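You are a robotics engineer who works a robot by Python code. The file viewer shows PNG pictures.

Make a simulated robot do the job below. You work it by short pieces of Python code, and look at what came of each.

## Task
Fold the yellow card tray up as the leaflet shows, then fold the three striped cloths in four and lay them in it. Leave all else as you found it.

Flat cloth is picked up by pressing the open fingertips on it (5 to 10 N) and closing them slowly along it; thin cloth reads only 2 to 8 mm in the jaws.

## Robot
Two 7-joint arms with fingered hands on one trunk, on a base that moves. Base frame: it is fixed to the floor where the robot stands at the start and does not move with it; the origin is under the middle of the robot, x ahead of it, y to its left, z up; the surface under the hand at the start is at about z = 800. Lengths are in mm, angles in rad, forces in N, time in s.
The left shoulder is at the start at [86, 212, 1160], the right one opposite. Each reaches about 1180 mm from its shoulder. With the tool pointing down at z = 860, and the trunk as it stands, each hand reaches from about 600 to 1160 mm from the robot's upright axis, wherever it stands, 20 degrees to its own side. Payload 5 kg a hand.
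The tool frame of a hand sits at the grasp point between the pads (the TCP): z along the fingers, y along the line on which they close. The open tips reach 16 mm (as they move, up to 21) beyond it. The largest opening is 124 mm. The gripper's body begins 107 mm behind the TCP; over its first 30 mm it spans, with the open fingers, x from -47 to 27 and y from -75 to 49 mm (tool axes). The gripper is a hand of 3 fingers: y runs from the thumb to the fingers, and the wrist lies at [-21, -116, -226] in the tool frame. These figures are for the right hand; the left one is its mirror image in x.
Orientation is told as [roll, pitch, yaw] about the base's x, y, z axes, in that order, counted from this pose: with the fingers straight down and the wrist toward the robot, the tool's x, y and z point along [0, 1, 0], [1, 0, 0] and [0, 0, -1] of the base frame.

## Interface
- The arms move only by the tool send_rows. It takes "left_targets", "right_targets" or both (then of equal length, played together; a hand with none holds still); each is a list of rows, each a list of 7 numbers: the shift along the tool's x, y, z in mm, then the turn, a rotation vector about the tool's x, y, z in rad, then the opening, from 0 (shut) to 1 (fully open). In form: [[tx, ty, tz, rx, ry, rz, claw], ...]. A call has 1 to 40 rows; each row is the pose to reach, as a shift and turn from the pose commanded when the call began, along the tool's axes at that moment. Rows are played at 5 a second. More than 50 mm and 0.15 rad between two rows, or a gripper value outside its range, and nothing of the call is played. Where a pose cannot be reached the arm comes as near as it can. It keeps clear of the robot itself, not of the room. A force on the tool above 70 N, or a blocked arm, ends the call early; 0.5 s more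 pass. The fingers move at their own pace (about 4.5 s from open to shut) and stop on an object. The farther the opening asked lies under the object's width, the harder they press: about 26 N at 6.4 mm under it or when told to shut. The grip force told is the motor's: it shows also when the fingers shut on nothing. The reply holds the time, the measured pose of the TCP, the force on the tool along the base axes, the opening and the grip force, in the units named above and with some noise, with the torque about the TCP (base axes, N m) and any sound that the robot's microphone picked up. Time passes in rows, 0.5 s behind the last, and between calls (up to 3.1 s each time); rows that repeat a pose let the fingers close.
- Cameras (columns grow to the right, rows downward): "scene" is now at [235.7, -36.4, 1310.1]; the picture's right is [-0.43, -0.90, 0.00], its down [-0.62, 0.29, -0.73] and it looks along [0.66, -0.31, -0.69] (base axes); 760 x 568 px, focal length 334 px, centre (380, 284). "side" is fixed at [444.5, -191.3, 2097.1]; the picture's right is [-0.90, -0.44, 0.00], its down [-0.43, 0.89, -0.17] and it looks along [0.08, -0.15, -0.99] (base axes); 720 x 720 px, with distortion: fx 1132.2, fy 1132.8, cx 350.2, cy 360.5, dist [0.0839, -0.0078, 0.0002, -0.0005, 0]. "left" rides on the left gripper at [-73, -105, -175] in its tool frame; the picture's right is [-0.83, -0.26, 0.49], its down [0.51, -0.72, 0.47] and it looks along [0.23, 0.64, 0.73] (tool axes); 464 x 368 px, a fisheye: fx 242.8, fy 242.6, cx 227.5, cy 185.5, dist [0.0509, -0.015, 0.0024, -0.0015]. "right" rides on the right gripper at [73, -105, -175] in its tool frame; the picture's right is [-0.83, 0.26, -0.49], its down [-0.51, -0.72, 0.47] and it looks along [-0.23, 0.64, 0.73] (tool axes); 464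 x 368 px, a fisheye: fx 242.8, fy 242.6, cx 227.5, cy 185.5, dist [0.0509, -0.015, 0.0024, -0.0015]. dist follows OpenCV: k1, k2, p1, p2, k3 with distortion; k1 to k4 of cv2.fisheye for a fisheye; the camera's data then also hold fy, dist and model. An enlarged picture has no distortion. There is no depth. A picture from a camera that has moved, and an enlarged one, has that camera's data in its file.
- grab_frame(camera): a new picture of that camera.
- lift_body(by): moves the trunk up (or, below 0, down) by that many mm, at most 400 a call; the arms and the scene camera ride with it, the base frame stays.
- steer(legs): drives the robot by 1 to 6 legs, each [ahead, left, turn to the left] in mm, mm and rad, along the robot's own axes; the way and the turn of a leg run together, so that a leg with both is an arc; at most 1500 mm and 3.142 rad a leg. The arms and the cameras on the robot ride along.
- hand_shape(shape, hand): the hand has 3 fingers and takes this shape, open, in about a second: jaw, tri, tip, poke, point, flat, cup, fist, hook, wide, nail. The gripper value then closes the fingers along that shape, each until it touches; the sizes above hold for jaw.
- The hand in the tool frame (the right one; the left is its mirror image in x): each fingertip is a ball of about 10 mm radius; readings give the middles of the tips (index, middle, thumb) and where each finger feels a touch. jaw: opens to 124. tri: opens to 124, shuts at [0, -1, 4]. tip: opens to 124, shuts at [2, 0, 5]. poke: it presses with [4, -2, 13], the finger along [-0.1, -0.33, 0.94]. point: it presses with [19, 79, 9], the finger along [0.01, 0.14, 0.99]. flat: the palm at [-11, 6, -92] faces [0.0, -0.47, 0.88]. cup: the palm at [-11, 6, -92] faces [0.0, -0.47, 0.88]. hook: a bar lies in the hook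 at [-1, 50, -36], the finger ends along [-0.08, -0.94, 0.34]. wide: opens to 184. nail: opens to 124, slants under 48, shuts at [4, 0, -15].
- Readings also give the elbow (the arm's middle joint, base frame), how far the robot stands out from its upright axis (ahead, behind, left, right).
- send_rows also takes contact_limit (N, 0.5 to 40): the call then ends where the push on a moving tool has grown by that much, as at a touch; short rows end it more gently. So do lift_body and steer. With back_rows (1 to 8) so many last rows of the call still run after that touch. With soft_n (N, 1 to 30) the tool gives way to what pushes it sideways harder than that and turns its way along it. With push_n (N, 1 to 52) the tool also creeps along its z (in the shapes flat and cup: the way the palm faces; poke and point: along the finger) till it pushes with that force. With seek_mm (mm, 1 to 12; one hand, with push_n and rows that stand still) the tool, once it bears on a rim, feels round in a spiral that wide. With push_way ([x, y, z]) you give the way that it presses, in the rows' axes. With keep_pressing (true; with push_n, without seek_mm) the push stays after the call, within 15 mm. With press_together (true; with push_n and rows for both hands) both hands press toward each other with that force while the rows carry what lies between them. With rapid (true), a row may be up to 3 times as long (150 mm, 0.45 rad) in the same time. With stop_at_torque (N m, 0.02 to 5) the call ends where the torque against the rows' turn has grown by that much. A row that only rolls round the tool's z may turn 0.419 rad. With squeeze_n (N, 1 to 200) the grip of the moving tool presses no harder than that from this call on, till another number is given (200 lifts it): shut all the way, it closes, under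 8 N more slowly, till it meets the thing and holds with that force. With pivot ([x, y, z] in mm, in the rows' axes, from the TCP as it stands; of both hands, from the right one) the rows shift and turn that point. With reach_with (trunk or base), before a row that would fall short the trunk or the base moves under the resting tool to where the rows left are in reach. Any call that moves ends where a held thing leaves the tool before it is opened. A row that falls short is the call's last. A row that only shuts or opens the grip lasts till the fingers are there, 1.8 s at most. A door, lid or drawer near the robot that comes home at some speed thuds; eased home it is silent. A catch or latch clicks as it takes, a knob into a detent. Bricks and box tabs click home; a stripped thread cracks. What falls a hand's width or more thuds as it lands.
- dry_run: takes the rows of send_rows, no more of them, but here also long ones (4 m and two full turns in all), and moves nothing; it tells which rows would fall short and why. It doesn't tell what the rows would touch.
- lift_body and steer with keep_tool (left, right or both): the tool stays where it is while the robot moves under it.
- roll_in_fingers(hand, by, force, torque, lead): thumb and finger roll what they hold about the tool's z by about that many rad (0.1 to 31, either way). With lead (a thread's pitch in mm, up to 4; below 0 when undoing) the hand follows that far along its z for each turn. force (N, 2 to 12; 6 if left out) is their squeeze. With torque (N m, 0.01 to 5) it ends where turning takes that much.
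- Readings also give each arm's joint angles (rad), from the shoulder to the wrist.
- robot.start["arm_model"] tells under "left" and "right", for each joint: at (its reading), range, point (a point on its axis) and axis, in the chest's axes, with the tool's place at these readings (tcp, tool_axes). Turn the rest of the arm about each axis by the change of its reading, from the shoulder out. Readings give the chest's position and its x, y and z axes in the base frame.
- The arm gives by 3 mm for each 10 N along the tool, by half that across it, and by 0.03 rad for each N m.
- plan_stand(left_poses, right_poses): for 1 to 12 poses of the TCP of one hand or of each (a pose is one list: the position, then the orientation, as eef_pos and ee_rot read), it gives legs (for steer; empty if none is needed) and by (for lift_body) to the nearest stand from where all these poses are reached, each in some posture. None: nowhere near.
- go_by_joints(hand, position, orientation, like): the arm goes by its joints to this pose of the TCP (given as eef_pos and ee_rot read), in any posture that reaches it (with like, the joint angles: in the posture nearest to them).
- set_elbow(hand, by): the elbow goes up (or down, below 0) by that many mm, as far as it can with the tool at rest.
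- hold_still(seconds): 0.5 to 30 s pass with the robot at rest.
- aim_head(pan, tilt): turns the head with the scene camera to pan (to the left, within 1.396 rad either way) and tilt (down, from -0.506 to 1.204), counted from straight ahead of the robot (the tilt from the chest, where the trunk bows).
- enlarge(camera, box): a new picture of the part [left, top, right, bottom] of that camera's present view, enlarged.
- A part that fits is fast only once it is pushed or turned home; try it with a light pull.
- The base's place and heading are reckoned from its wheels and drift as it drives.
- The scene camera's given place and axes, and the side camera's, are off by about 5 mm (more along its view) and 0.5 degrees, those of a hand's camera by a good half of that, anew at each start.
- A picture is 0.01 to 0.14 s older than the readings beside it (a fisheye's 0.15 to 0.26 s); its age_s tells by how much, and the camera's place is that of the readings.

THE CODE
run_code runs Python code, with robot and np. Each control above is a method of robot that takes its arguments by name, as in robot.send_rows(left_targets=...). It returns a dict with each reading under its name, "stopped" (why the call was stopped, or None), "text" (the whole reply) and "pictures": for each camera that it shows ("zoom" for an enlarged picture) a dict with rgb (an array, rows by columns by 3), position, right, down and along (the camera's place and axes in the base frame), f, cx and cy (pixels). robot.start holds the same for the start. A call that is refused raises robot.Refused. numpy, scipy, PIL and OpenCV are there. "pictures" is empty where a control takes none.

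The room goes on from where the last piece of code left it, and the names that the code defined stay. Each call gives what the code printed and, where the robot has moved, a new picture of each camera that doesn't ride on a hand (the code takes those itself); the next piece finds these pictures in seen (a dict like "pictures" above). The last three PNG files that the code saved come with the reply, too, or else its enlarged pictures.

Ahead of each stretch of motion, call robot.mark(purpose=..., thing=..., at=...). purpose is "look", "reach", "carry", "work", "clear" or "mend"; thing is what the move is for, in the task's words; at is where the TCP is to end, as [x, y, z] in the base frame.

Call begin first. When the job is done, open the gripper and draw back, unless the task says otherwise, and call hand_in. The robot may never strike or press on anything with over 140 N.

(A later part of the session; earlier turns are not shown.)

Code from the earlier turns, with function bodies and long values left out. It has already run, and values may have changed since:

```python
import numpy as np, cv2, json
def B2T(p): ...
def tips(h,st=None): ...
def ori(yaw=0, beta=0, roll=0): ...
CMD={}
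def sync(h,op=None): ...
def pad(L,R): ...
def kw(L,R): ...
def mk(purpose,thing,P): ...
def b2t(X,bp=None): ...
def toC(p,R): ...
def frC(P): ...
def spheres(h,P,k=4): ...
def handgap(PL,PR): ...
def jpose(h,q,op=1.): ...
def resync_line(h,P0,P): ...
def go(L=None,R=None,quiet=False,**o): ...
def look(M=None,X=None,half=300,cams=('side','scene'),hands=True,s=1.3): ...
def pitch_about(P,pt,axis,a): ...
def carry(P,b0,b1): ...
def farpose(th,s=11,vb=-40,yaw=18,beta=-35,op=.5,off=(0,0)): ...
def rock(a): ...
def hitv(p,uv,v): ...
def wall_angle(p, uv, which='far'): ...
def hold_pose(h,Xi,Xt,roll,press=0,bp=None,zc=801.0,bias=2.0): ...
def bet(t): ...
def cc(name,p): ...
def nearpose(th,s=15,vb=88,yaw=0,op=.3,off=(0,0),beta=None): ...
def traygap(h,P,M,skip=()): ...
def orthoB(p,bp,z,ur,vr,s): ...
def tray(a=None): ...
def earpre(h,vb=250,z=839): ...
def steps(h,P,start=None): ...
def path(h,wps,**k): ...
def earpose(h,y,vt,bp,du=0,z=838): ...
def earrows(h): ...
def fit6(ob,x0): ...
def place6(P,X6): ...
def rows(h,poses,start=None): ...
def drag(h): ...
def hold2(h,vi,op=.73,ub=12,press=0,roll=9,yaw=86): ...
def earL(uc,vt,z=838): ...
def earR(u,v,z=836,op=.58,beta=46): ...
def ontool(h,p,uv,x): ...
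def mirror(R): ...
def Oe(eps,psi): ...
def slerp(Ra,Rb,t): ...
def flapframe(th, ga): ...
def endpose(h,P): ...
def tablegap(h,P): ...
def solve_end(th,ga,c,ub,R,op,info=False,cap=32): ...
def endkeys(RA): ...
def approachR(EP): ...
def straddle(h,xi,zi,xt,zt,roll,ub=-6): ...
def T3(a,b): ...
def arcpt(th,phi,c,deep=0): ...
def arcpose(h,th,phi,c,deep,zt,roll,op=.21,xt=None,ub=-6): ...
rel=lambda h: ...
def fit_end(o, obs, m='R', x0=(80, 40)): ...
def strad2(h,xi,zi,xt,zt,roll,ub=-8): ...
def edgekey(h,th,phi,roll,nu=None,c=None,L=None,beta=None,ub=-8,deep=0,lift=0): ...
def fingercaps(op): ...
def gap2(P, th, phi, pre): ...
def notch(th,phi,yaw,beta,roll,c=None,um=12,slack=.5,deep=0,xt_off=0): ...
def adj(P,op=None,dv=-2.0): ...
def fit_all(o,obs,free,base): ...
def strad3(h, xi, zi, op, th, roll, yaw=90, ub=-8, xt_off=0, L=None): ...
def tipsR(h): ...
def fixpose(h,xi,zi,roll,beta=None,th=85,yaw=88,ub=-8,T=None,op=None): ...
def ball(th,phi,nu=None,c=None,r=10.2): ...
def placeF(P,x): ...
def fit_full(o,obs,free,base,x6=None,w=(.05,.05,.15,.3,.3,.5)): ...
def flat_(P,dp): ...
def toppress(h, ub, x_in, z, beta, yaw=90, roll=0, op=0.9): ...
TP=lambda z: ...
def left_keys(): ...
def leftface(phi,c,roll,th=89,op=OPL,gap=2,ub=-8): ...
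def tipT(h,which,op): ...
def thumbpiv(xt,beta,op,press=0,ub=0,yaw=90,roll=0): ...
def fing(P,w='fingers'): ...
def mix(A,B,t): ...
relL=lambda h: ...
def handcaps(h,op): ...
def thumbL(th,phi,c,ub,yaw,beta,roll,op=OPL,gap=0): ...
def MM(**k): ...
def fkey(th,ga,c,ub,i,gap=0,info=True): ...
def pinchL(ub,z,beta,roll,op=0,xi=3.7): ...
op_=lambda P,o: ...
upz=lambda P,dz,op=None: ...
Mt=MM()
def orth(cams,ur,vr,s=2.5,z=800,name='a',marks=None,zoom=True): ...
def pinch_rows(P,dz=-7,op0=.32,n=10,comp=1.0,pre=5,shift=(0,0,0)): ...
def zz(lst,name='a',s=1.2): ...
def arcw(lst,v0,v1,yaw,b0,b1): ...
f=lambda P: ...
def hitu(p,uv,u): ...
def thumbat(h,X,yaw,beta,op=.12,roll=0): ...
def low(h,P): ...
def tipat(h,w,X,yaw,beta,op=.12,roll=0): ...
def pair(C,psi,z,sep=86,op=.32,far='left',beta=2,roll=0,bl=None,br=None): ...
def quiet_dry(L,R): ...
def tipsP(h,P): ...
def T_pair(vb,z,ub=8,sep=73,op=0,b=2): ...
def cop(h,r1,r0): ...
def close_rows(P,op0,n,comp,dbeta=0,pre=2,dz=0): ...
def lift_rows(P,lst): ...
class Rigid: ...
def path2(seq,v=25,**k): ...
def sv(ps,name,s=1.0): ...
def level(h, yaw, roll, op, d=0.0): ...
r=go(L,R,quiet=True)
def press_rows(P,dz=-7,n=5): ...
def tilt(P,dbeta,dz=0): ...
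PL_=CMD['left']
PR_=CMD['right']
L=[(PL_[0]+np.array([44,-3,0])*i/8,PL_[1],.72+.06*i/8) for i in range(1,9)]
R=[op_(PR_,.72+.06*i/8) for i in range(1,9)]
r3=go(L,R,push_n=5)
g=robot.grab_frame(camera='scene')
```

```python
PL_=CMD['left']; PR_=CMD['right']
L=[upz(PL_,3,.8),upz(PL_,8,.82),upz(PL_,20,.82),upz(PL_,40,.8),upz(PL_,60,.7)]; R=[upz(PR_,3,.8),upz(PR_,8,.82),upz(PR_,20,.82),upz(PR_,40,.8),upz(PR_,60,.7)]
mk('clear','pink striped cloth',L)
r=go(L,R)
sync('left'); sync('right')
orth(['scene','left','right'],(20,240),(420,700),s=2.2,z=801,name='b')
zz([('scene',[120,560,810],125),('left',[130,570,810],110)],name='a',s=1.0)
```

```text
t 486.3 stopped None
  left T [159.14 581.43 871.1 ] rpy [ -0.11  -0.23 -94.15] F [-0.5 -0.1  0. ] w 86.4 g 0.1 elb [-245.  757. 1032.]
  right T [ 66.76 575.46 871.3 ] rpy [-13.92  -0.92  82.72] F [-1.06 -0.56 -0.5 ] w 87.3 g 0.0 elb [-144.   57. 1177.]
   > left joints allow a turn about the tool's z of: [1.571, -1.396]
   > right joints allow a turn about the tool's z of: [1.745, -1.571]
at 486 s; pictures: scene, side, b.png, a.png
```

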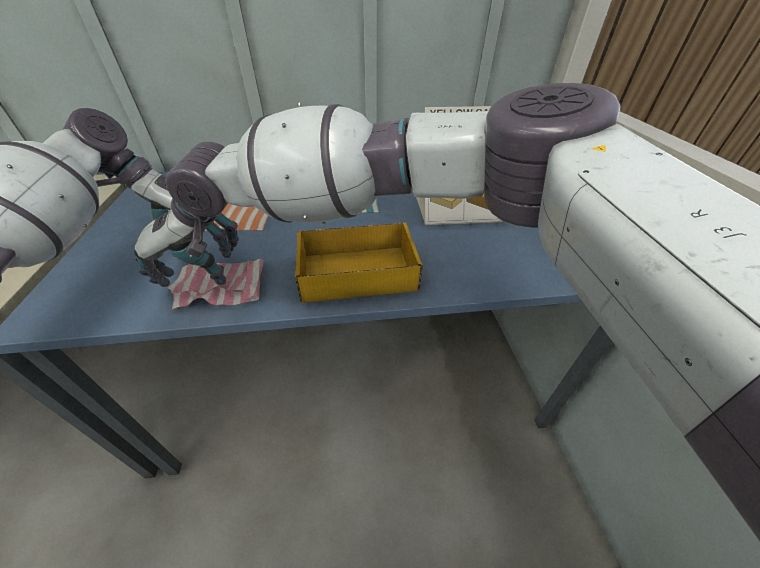

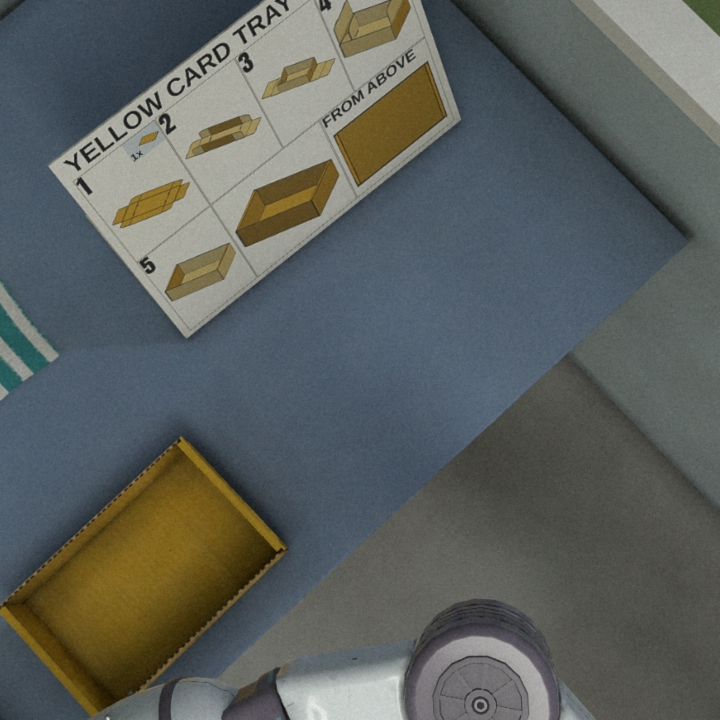

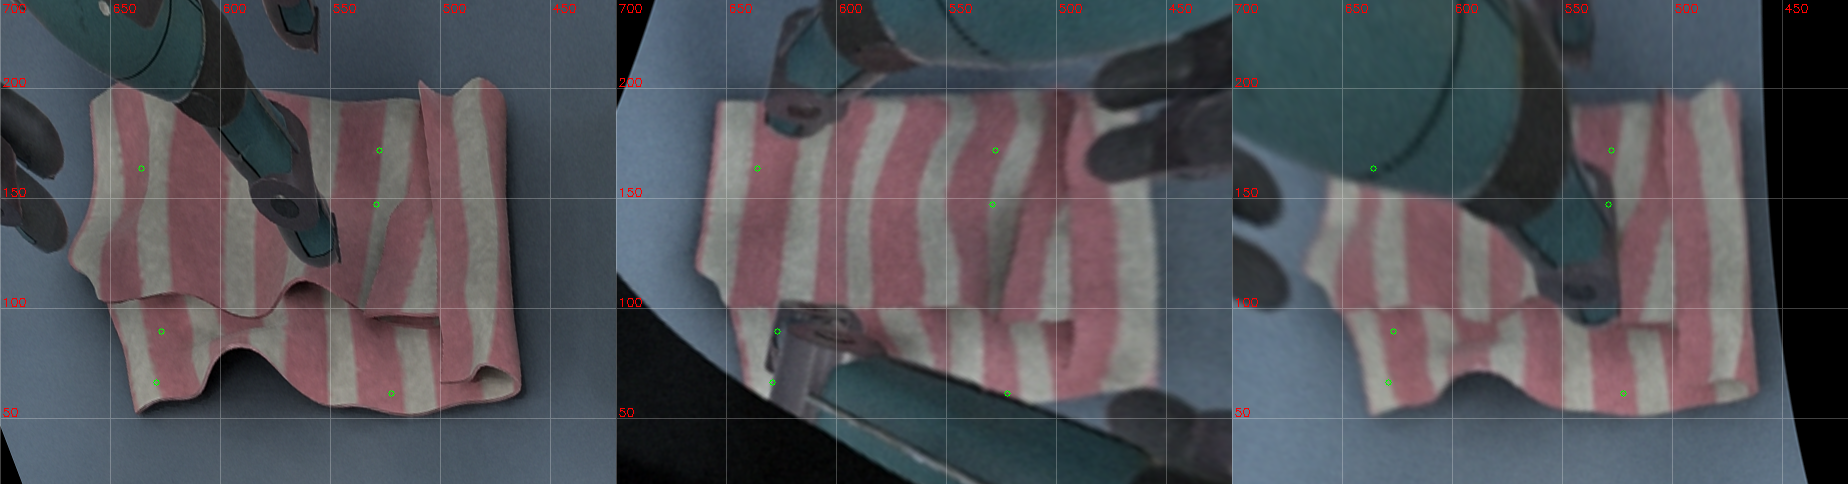

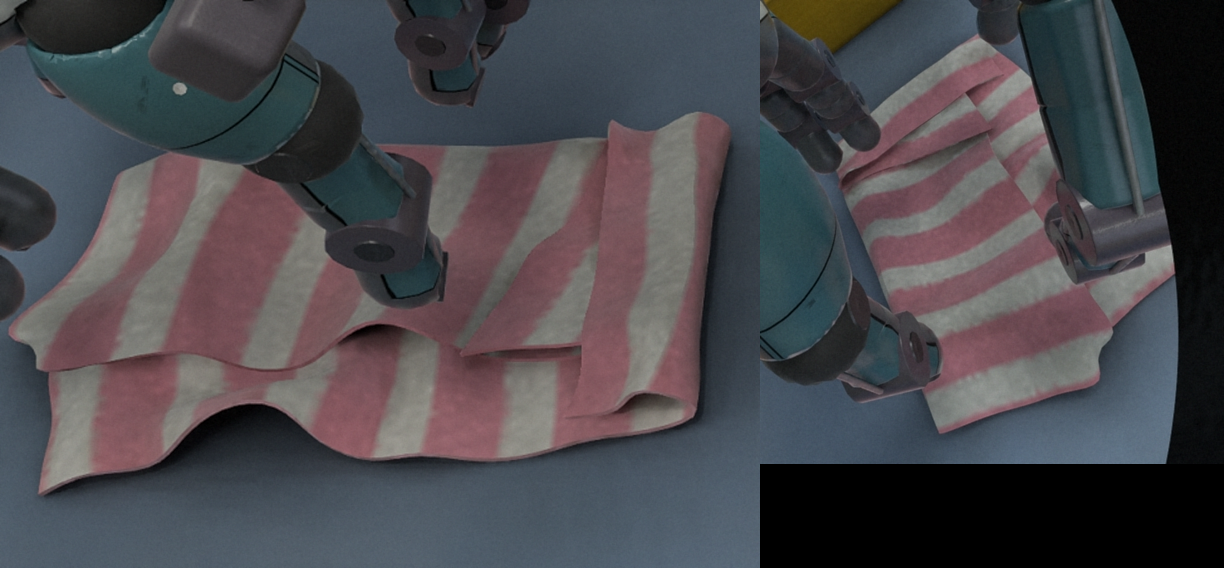

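```python
op=.38
PLg=tipat('left','thumb',[126,651,818],-90,.6,op,0)
PRw=(np.array([50,602,866.]),ori(88,1,-12),.40)
L=path('left',[upz(PLg,28),PLg],v=14); R=path('right',[PRw],n=len(L)-3)
print(tipsP('left',PLg),len(L),len(R),min(handgap(a,b) for a,b in zip(*pad(L,R))))
Pn=pinch_rows(PLg,-7,op,12,-1); print(min(handgap(a,PRw) for a in Pn))
print(quiet_dry(L,R))
```

```text
[array([117.3, 583.6, 817.5]), array([141.5, 583.3, 817.5]), array([126., 651., 818.])] 10 7 (np.float64(30.8), 'thumb0', 'middle0')
(np.float64(30.4), 'thumb0', 'middle1')
every row is in reach
at 486 s; pictures: scene, side
```

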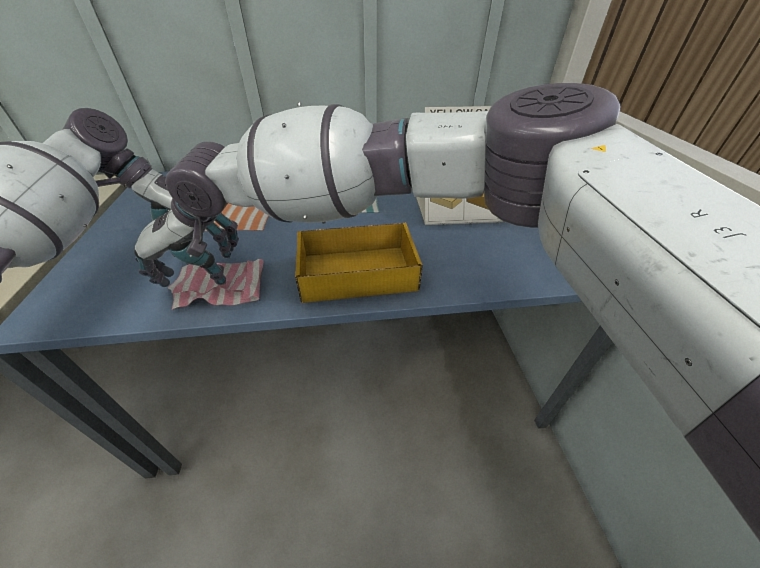

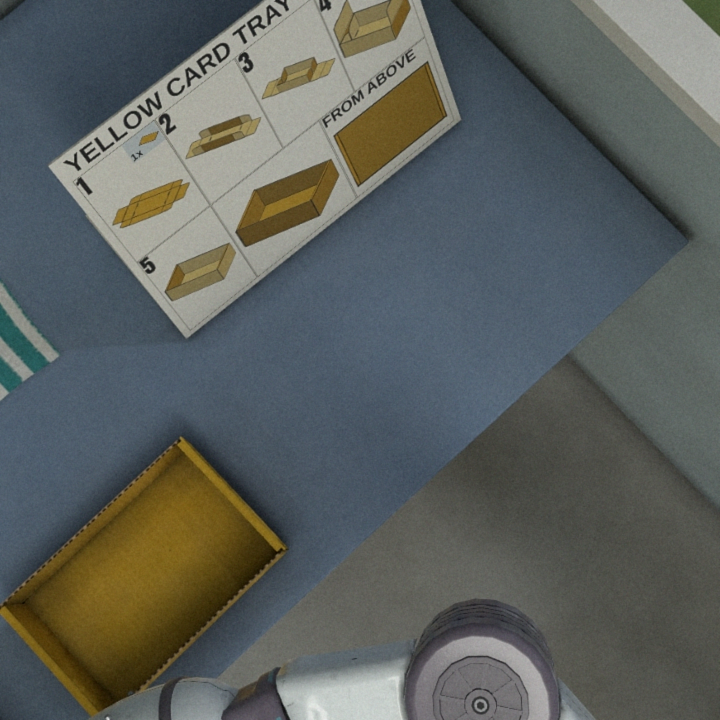

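```python
mk('reach','pink striped cloth',L)
r=go(L,R,quiet=True)
if not r['stopped']:
    L=pinch_rows(CMD['left'],-8,op,12,-1,pre=4)
    mk('work','pink striped cloth',L)
    r2=go(L,None,push_n=7); CMD['left']=op_(CMD['left'],0)
    print(cop('left',r2,r))
    if not r2['stopped']:
        P=CMD['left']; L=[(P[0]+[du,0,z],P[1],0) for z,du in((3,0),(8,0),(16,1),(28,4),(42,10),(55,18))]
        mk('carry','pink striped cloth',L)
        r=go(L,None)
zz([('scene',[120,600,820],125),('left',[130,610,830],100),('right',[100,600,820],100)],name='a',s=1.0)
```

```text
t 492.7 stopped None
  left T [125.79 596.11 814.1 ] rpy [  0.29  -0.4  -90.09] F [-0.44  1.55  7.  ] w 11.3 g 26.2 elb [-287.  791.  996.]
  right T [ 48.67 601.77 867.  ] rpy [-12.09  -1.03  88.1 ] F [-1.14 -0.38 -0.5 ] w 49.9 g 0.0 elb [-144.   77. 1158.]
   > left joints allow a turn about the tool's z of: [0.524, -0.873]
(array([ 0. , -1.7, -7.1]), np.float64(-3.1), np.float64(11.0))
t 494.5 stopped None
  left T [144.59 595.12 865.8 ] rpy [  0.17  -0.4  -90.14] F [-0.59 -0.14 -0.3 ] w 7.5 g 26.2 elb [-267.  779. 1019.]
  right T [ 49.35 601.96 866.6 ] rpy [-12.09  -0.92  88.1 ] F [-1.18 -0.29 -0.4 ] w 49.9 g 0.1 elb [-144.   77. 1158.]
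   > left joints allow a turn about the tool's z of: [1.745, -1.222]
at 494 s; pictures: scene, side, a.png
```

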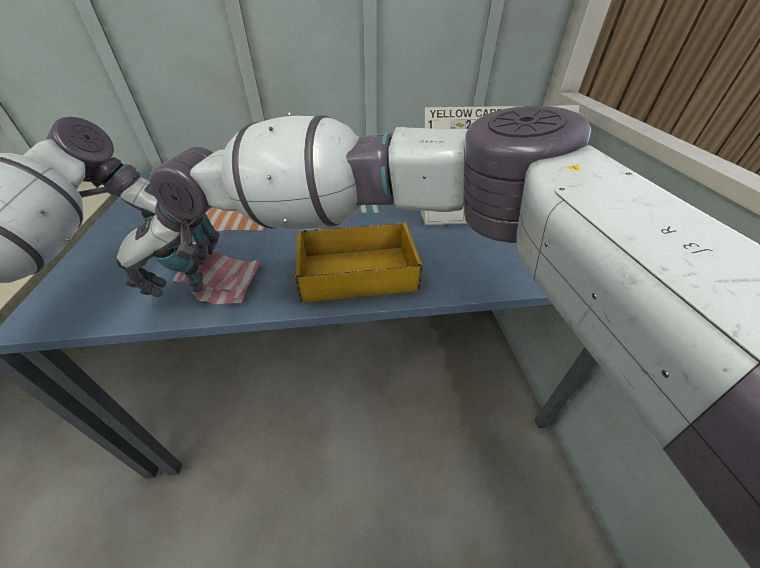

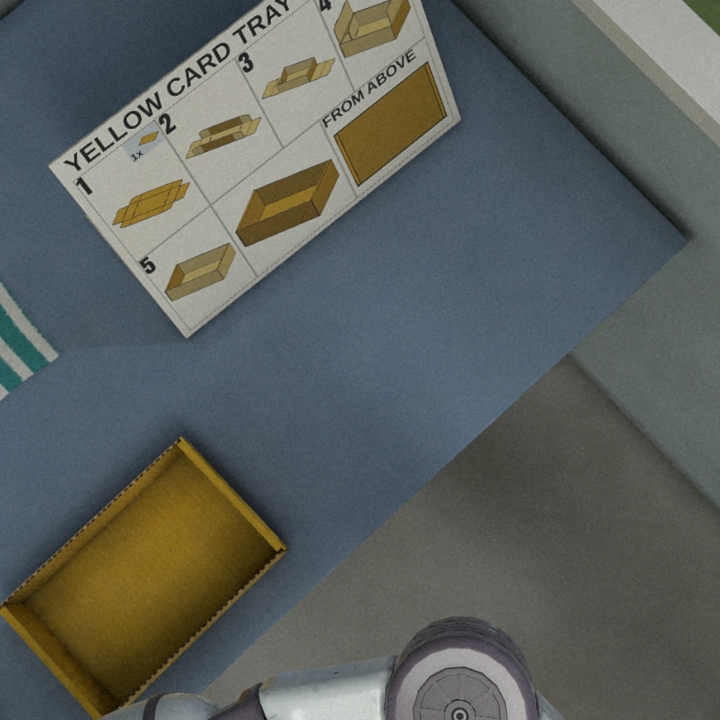

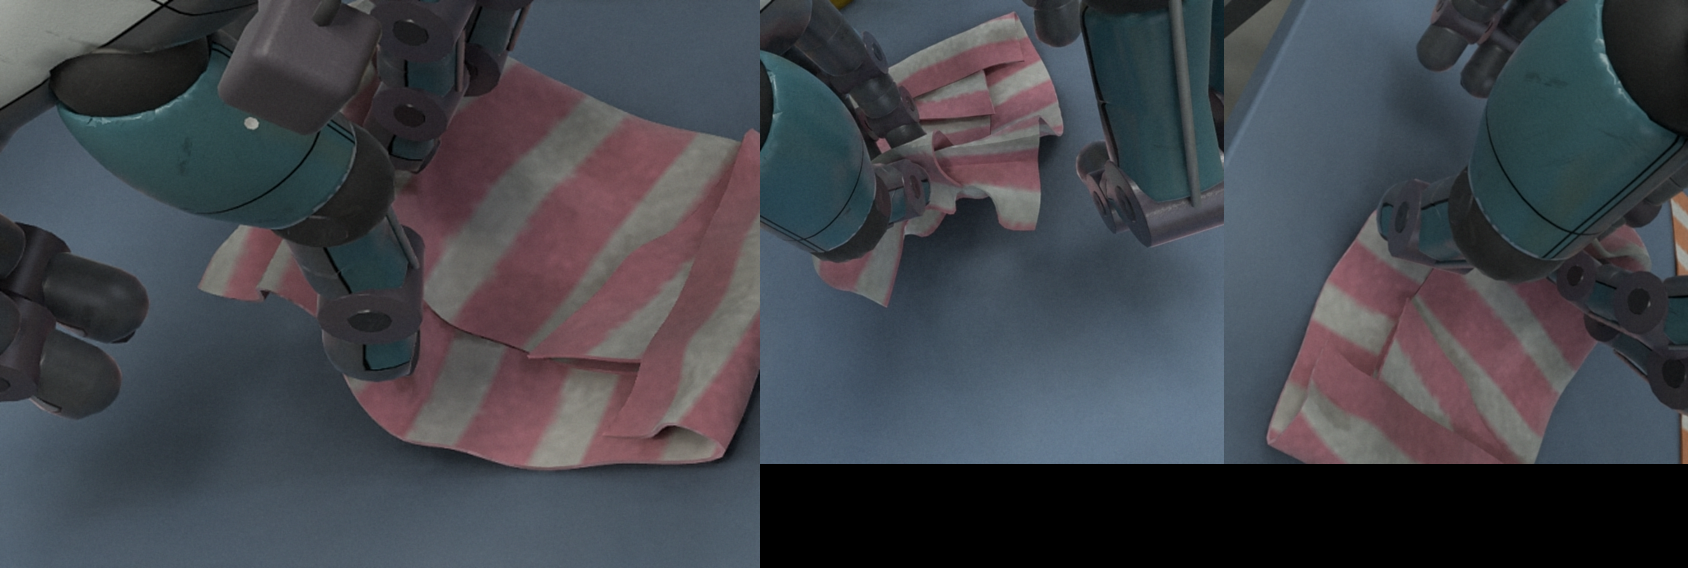

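```python
sync('left',0)
Rl=CMD['left'][1]
L=path('left',[(np.array([150,585,915.]),Rl,0),(np.array([146,550,990.]),Rl,0),(np.array([140,505,1040.]),Rl,0),(np.array([136,480,1045.]),Rl,0)],v=18)
R=path('right',[(np.array([10,560,880.]),ori(75,1,-10),.4),(np.array([-25,450,900.]),ori(30,1,0),.4)],n=len(L)-2)
print(len(L),len(R),min(handgap(a,b) for a,b in zip(*pad(L,R))),min(traygap('right',a,Mt) for a in R))
q=quiet_dry(L,R); print(q)
if 'every row' in q and min(handgap(a,b) for a,b in zip(*pad(L,R)))[0]>15:
    mk('mend','pink striped cloth',L)
    r=go(L,R)
    zz([('scene',[135,480,930],160),('right',[135,480,920],150),('left',[135,480,900],120)],name='a',s=1.0)
```

```text
15 13 (np.float64(62.5), 'thumb1', 'middle0') (79.6, 'middle2', 'L')
every row is in reach
t 497.8 stopped None
  left T [ 135.78  479.57 1044.5 ] rpy [  0.11  -0.63 -90.2 ] F [-0.46 -0.2  -0.7 ] w 7.5 g 26.3 elb [-221.  741. 1087.]
  right T [-25.35 449.45 900.9 ] rpy [-0.11 -1.03 30.24] F [-0.85 -0.04 -0.5 ] w 49.9 g 0.1 elb [-165.  -59. 1218.]
   > left joints allow a turn about the tool's z of: [1.745, -4.189]
   > right joints allow a turn about the tool's z of: [2.094, -1.92]
at 498 s; pictures: scene, side, a.png
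```

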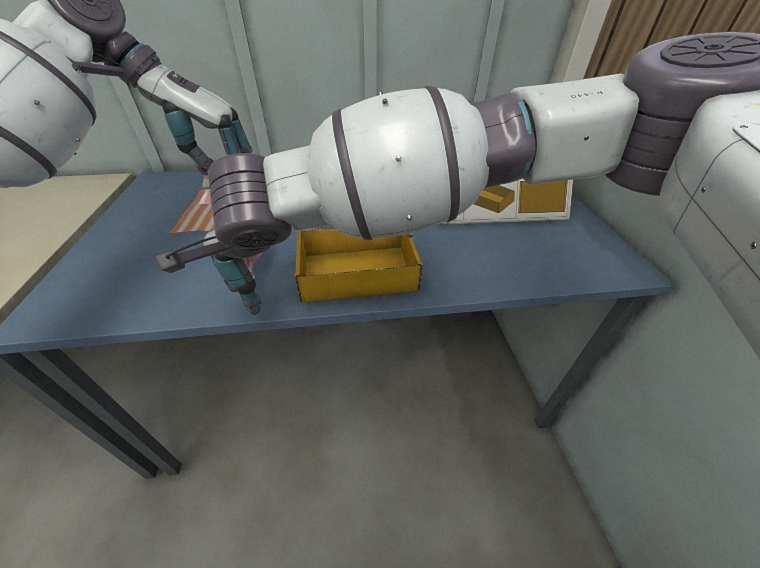

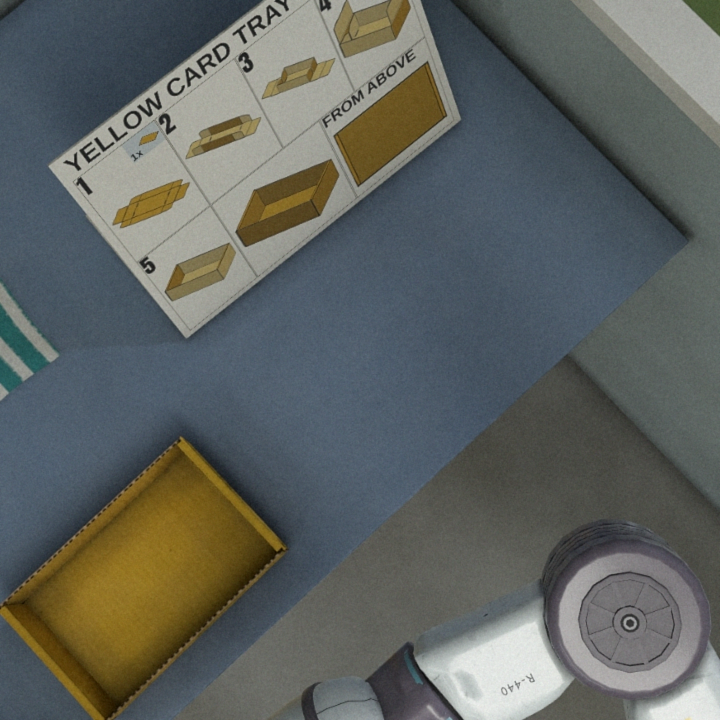

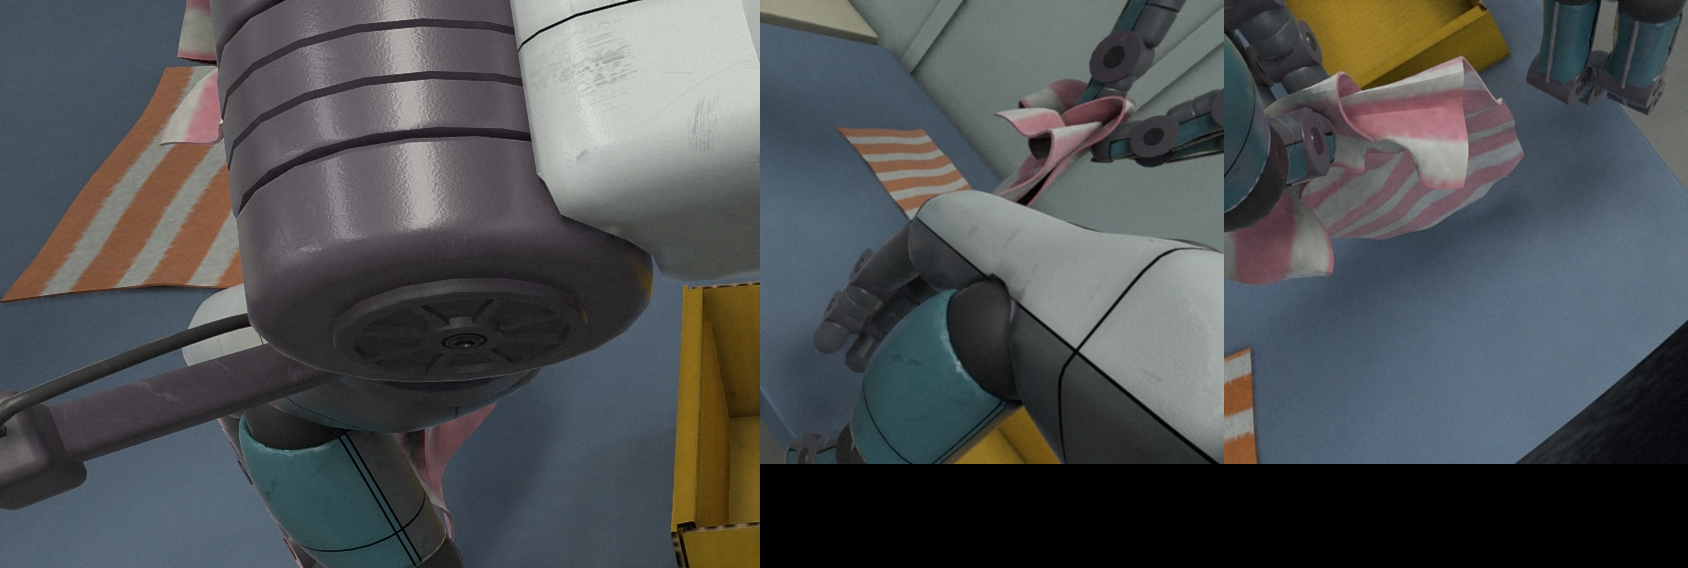

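```python
zz([('left',[120,465,860],85),('scene',[120,470,870],90)],name='a',s=1.4)
```

```text
at 498 s; pictures: a.png
```

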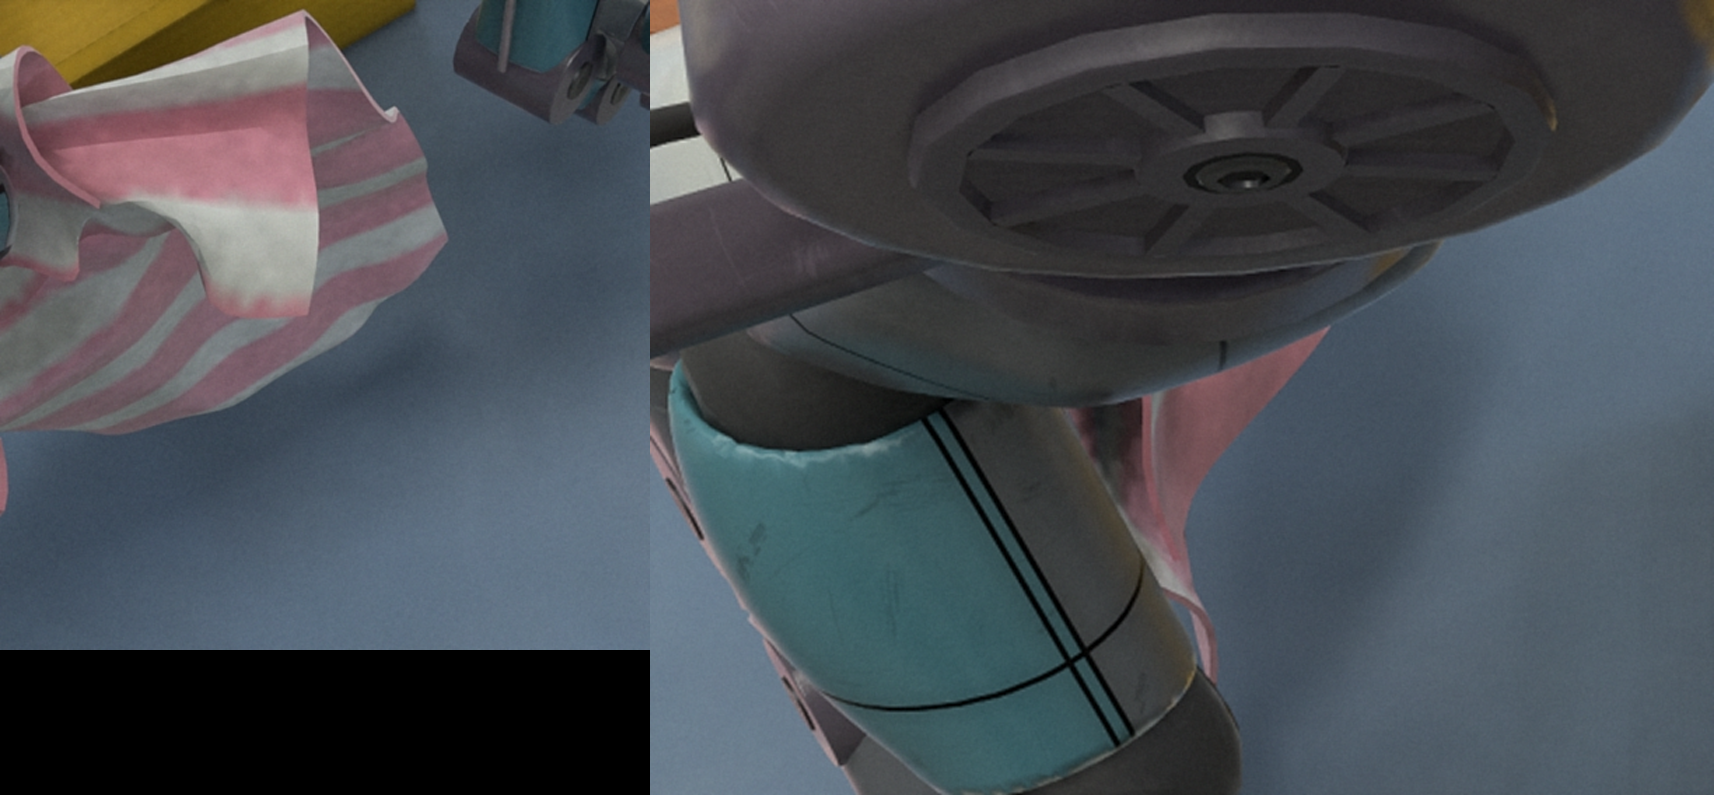

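```python
L=path('left',[(np.array(p,float),Rl,0) for p in([137,484,1020],[139,502,990],[141,565,928],[143,630,866],[144,672,834],[144,690,826])],v=18)
q=quiet_dry(L,None); print(len(L),q,min(handgap(a,CMD['right']) for a in L))
if 'every row' in q:
    mk('mend','pink striped cloth',L)
    r=go(L,None)
    orth(['scene','left','right'],(20,260),(420,780),s=1.7,z=801,name='b')
    zz([('scene',[130,680,815],100),('right',[130,600,805],160),('left',[135,680,815],90)],name='a',s=1.0)
```

```text
20 every row is in reach (np.float64(80.4), 'index1', 'middle0')
t 503.0 stopped None
  left T [142.88 688.99 825.2 ] rpy [  0.17  -0.4  -90.2 ] F [-0.46 -0.2  -0.2 ] w 7.2 g 26.1 elb [-279.  794. 1021.]
  right T [-25.38 449.54 900.9 ] rpy [-0.11 -1.09 30.24] F [-0.91 -0.17 -0.4 ] w 49.9 g 0.2 elb [-165.  -59. 1218.]
   > left joints allow a turn about the tool's z of: [1.396, -4.363]
at 503 s; pictures: scene, side, b.png, a.png
```

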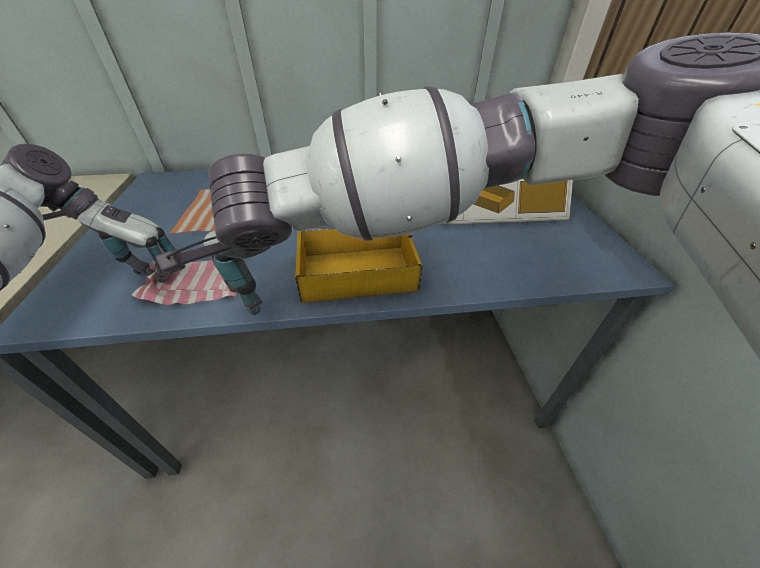

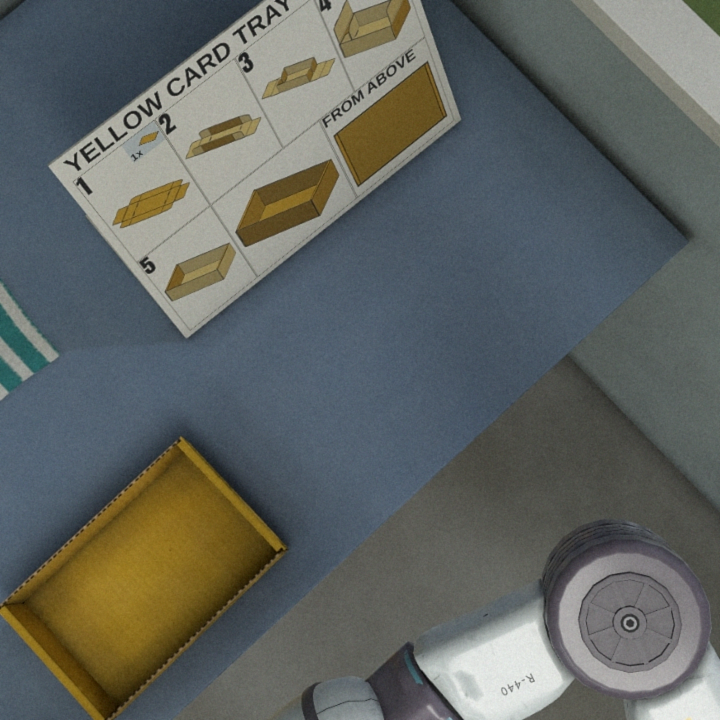

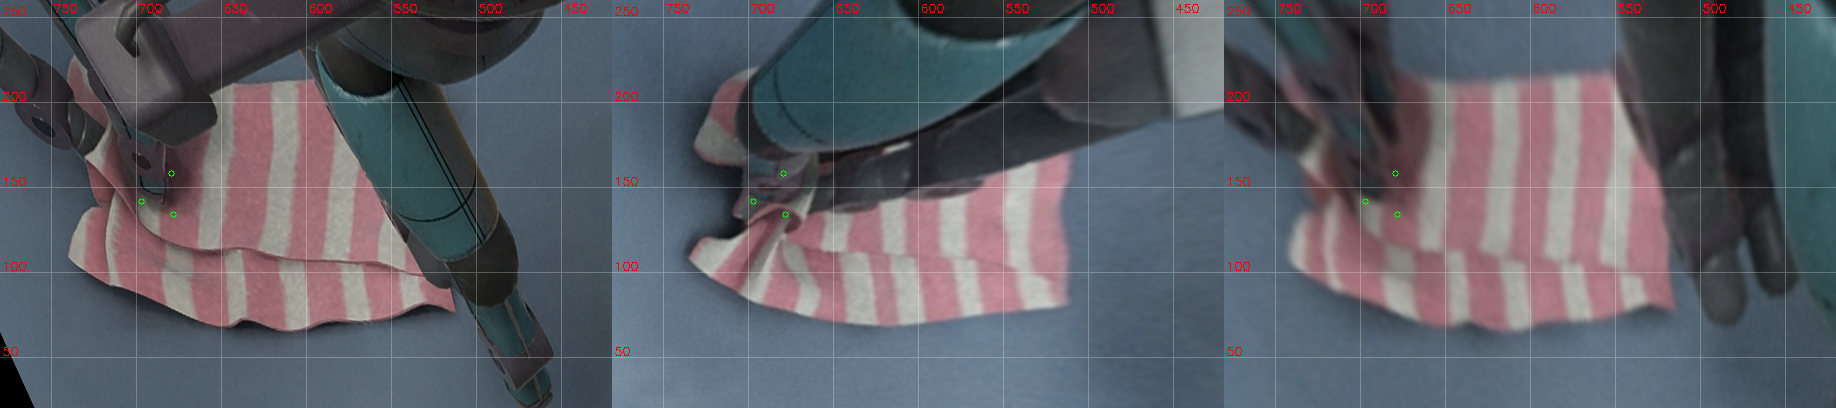

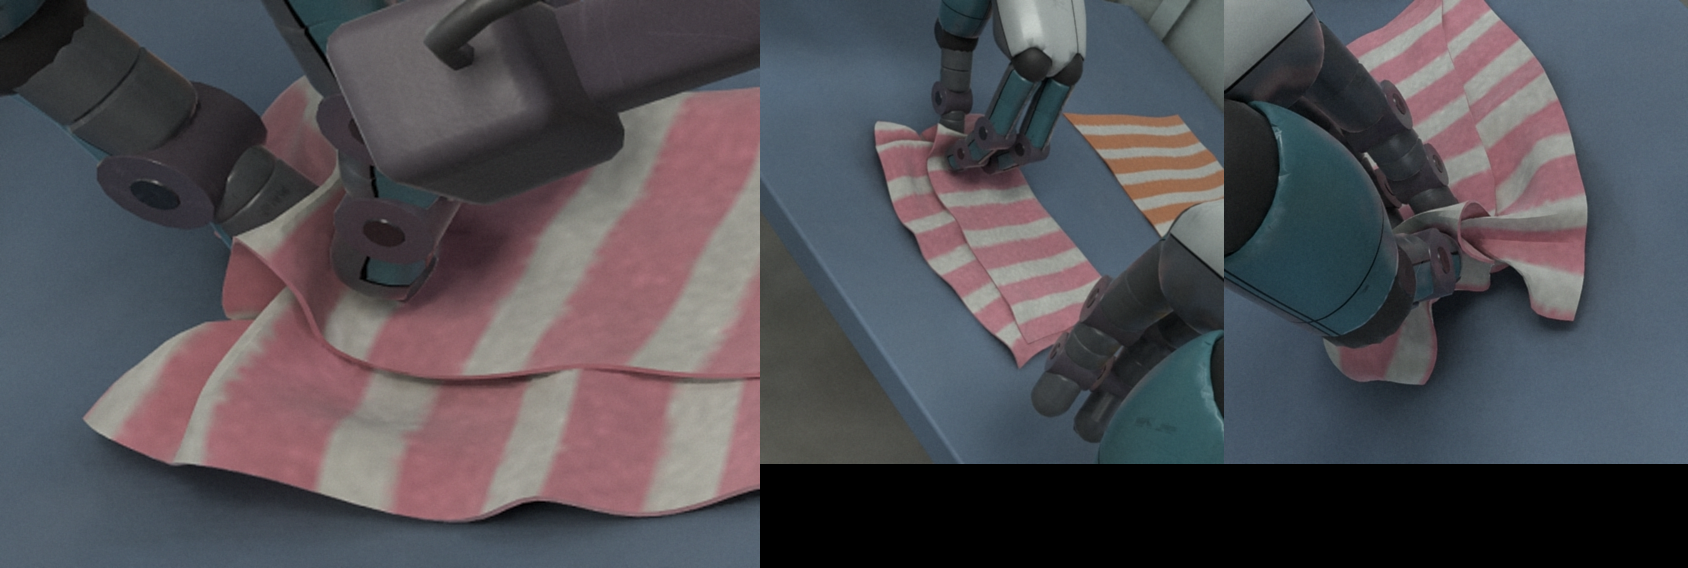

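```python
P=CMD['left']; p=P[0].copy(); p[2]=816.5
L=[(P[0]*.5+p*.5,Rl,0),(p,Rl,0)]+[(p+[0,o*62-4,0],Rl,o) for o in(.11,.16,.21,.26,.31,.36,.41)]
e=L[-1][0]
L+=[(e+[0,2,6],Rl,.45),(e+[0,2,22],Rl,.45),(e+[-6,0,45],ori(-84,1,0),.42),(e+[-14,0,62],ori(-77,1,0),.40)]
mk('clear','pink striped cloth',L)
r=go(L,None)
orth(['scene','left','right'],(20,260),(460,800),s=1.8,z=801,name='b')
zz([('scene',[130,700,805],100),('right',[130,620,805],160),('left',[135,700,805],90)],name='a',s=1.0)
```

```text
t 506.1 stopped None
  left T [128.57 711.04 878.  ] rpy [  0.    -0.8  -76.91] F [-0.64 -0.27  0.  ] w 48.4 g 0.0 elb [-315.  836. 1031.]
  right T [-25.75 449.39 901.1 ] rpy [-0.11 -1.09 30.24] F [-0.7  -0.41 -0.4 ] w 49.9 g 0.1 elb [-165.  -59. 1218.]
   > left joints allow a turn about the tool's z of: [1.745, -4.189]
at 506 s; pictures: scene, side, b.png, a.png
```

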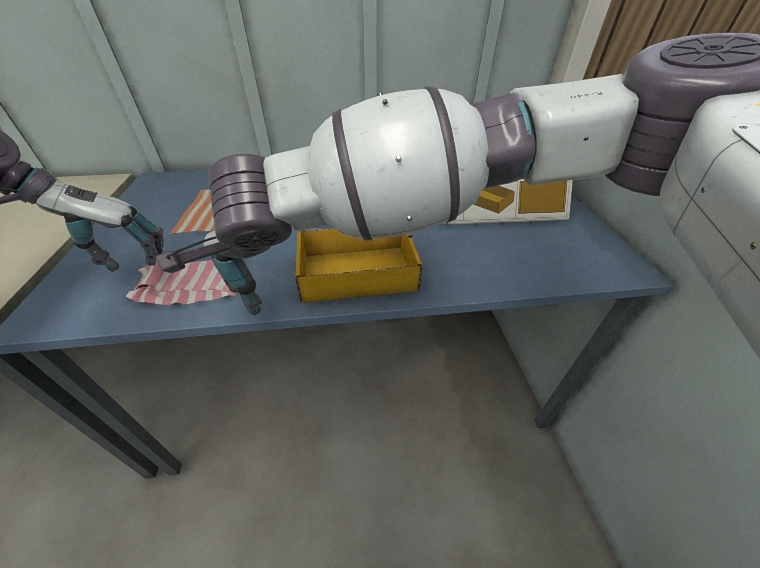

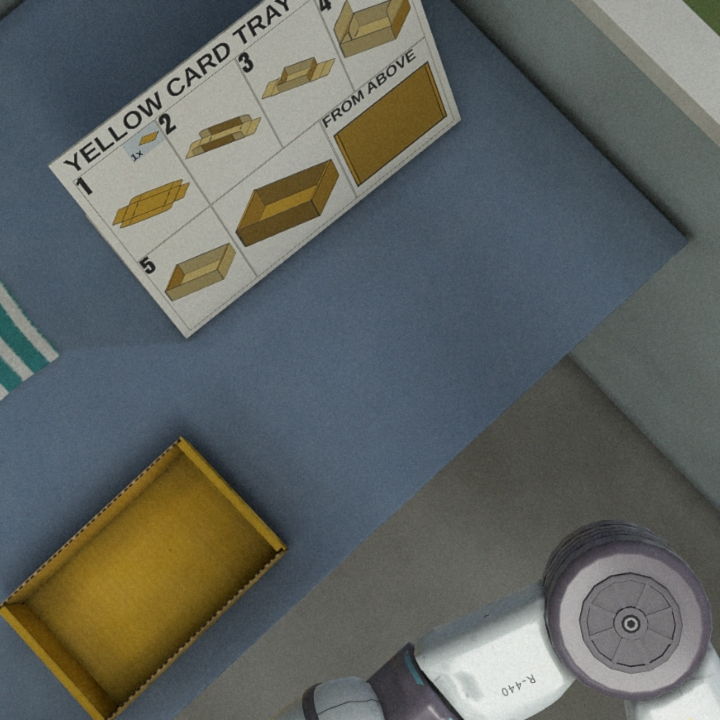

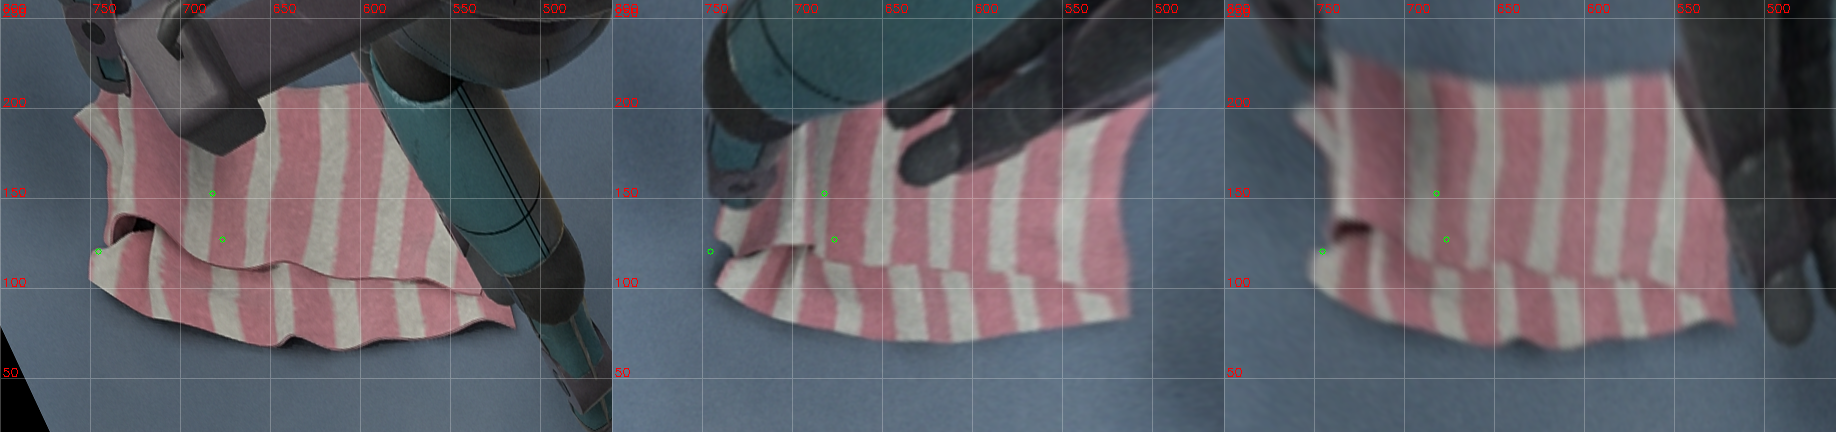

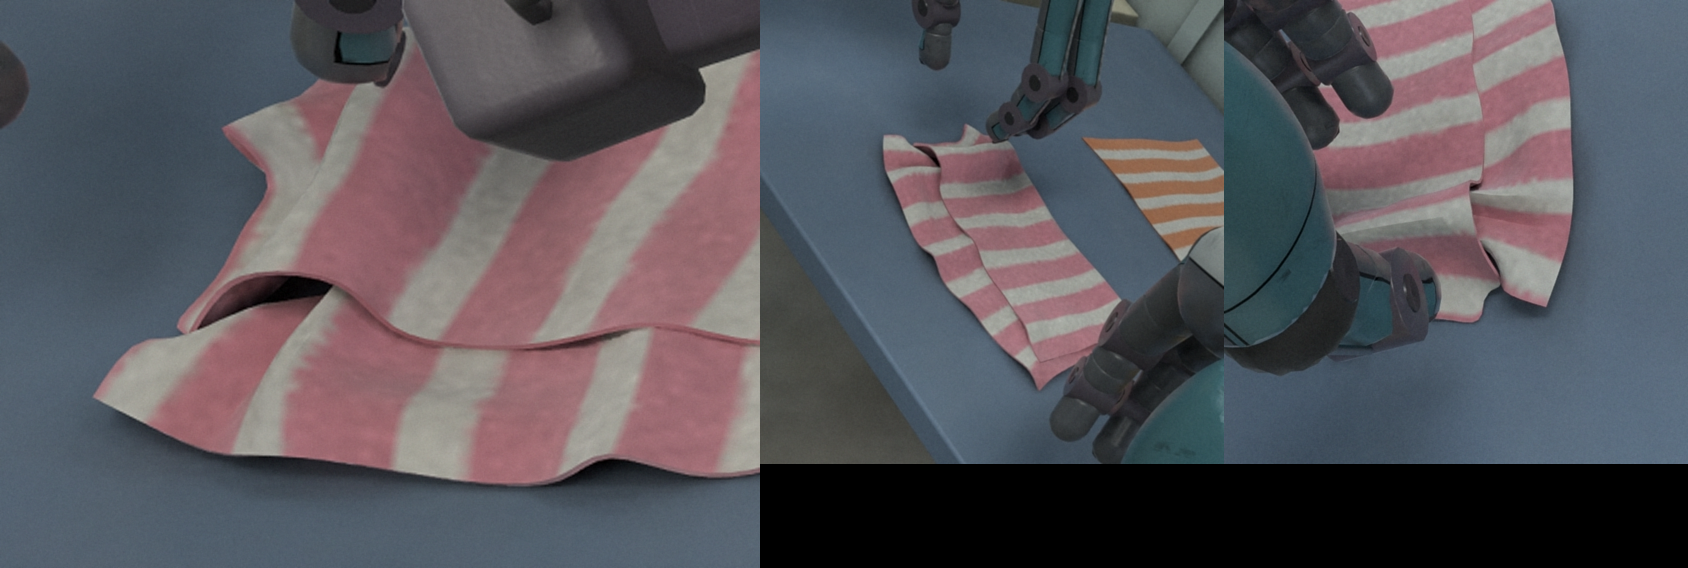

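```python
op=.33
PLg=tipat('left','thumb',[113,626,818],-5,0,op,0)
L=path('left',[(np.array([132,660,872.]),ori(-35,.5,0),.36),upz(PLg,22)],v=18)
print(tipsP('left',PLg),len(L),min(handgap(a,CMD['right']) for a in L+[PLg]))
q=quiet_dry(L,None); print(q)
if 'every row' in q:
    mk('reach','pink striped cloth',L)
    r=go(L,None)
    orth(['scene','left','right'],(30,250),(490,770),s=2.2,z=802,name='b')
```

```text
[array([173.3, 612. , 816.8]), array([175.7, 636.1, 816.8]), array([113., 626., 818.])] 14 (np.float64(53.9), 'cam', 'index0')
every row is in reach
t 509.3 stopped None
  left T [143.38 623.42 843.6 ] rpy [-0.11 -0.17 -4.83] F [-0.95 -0.08 -0.2 ] w 41.2 g 0.1 elb [-359.  859. 1001.]
  right T [-25.52 449.6  901.1 ] rpy [-0.11 -1.09 30.24] F [-0.91 -0.17 -0.5 ] w 49.9 g 0.0 elb [-165.  -59. 1218.]
   > left joints allow a turn about the tool's z of: [3.142, -2.618]
at 509 s; pictures: scene, side, b.png
```

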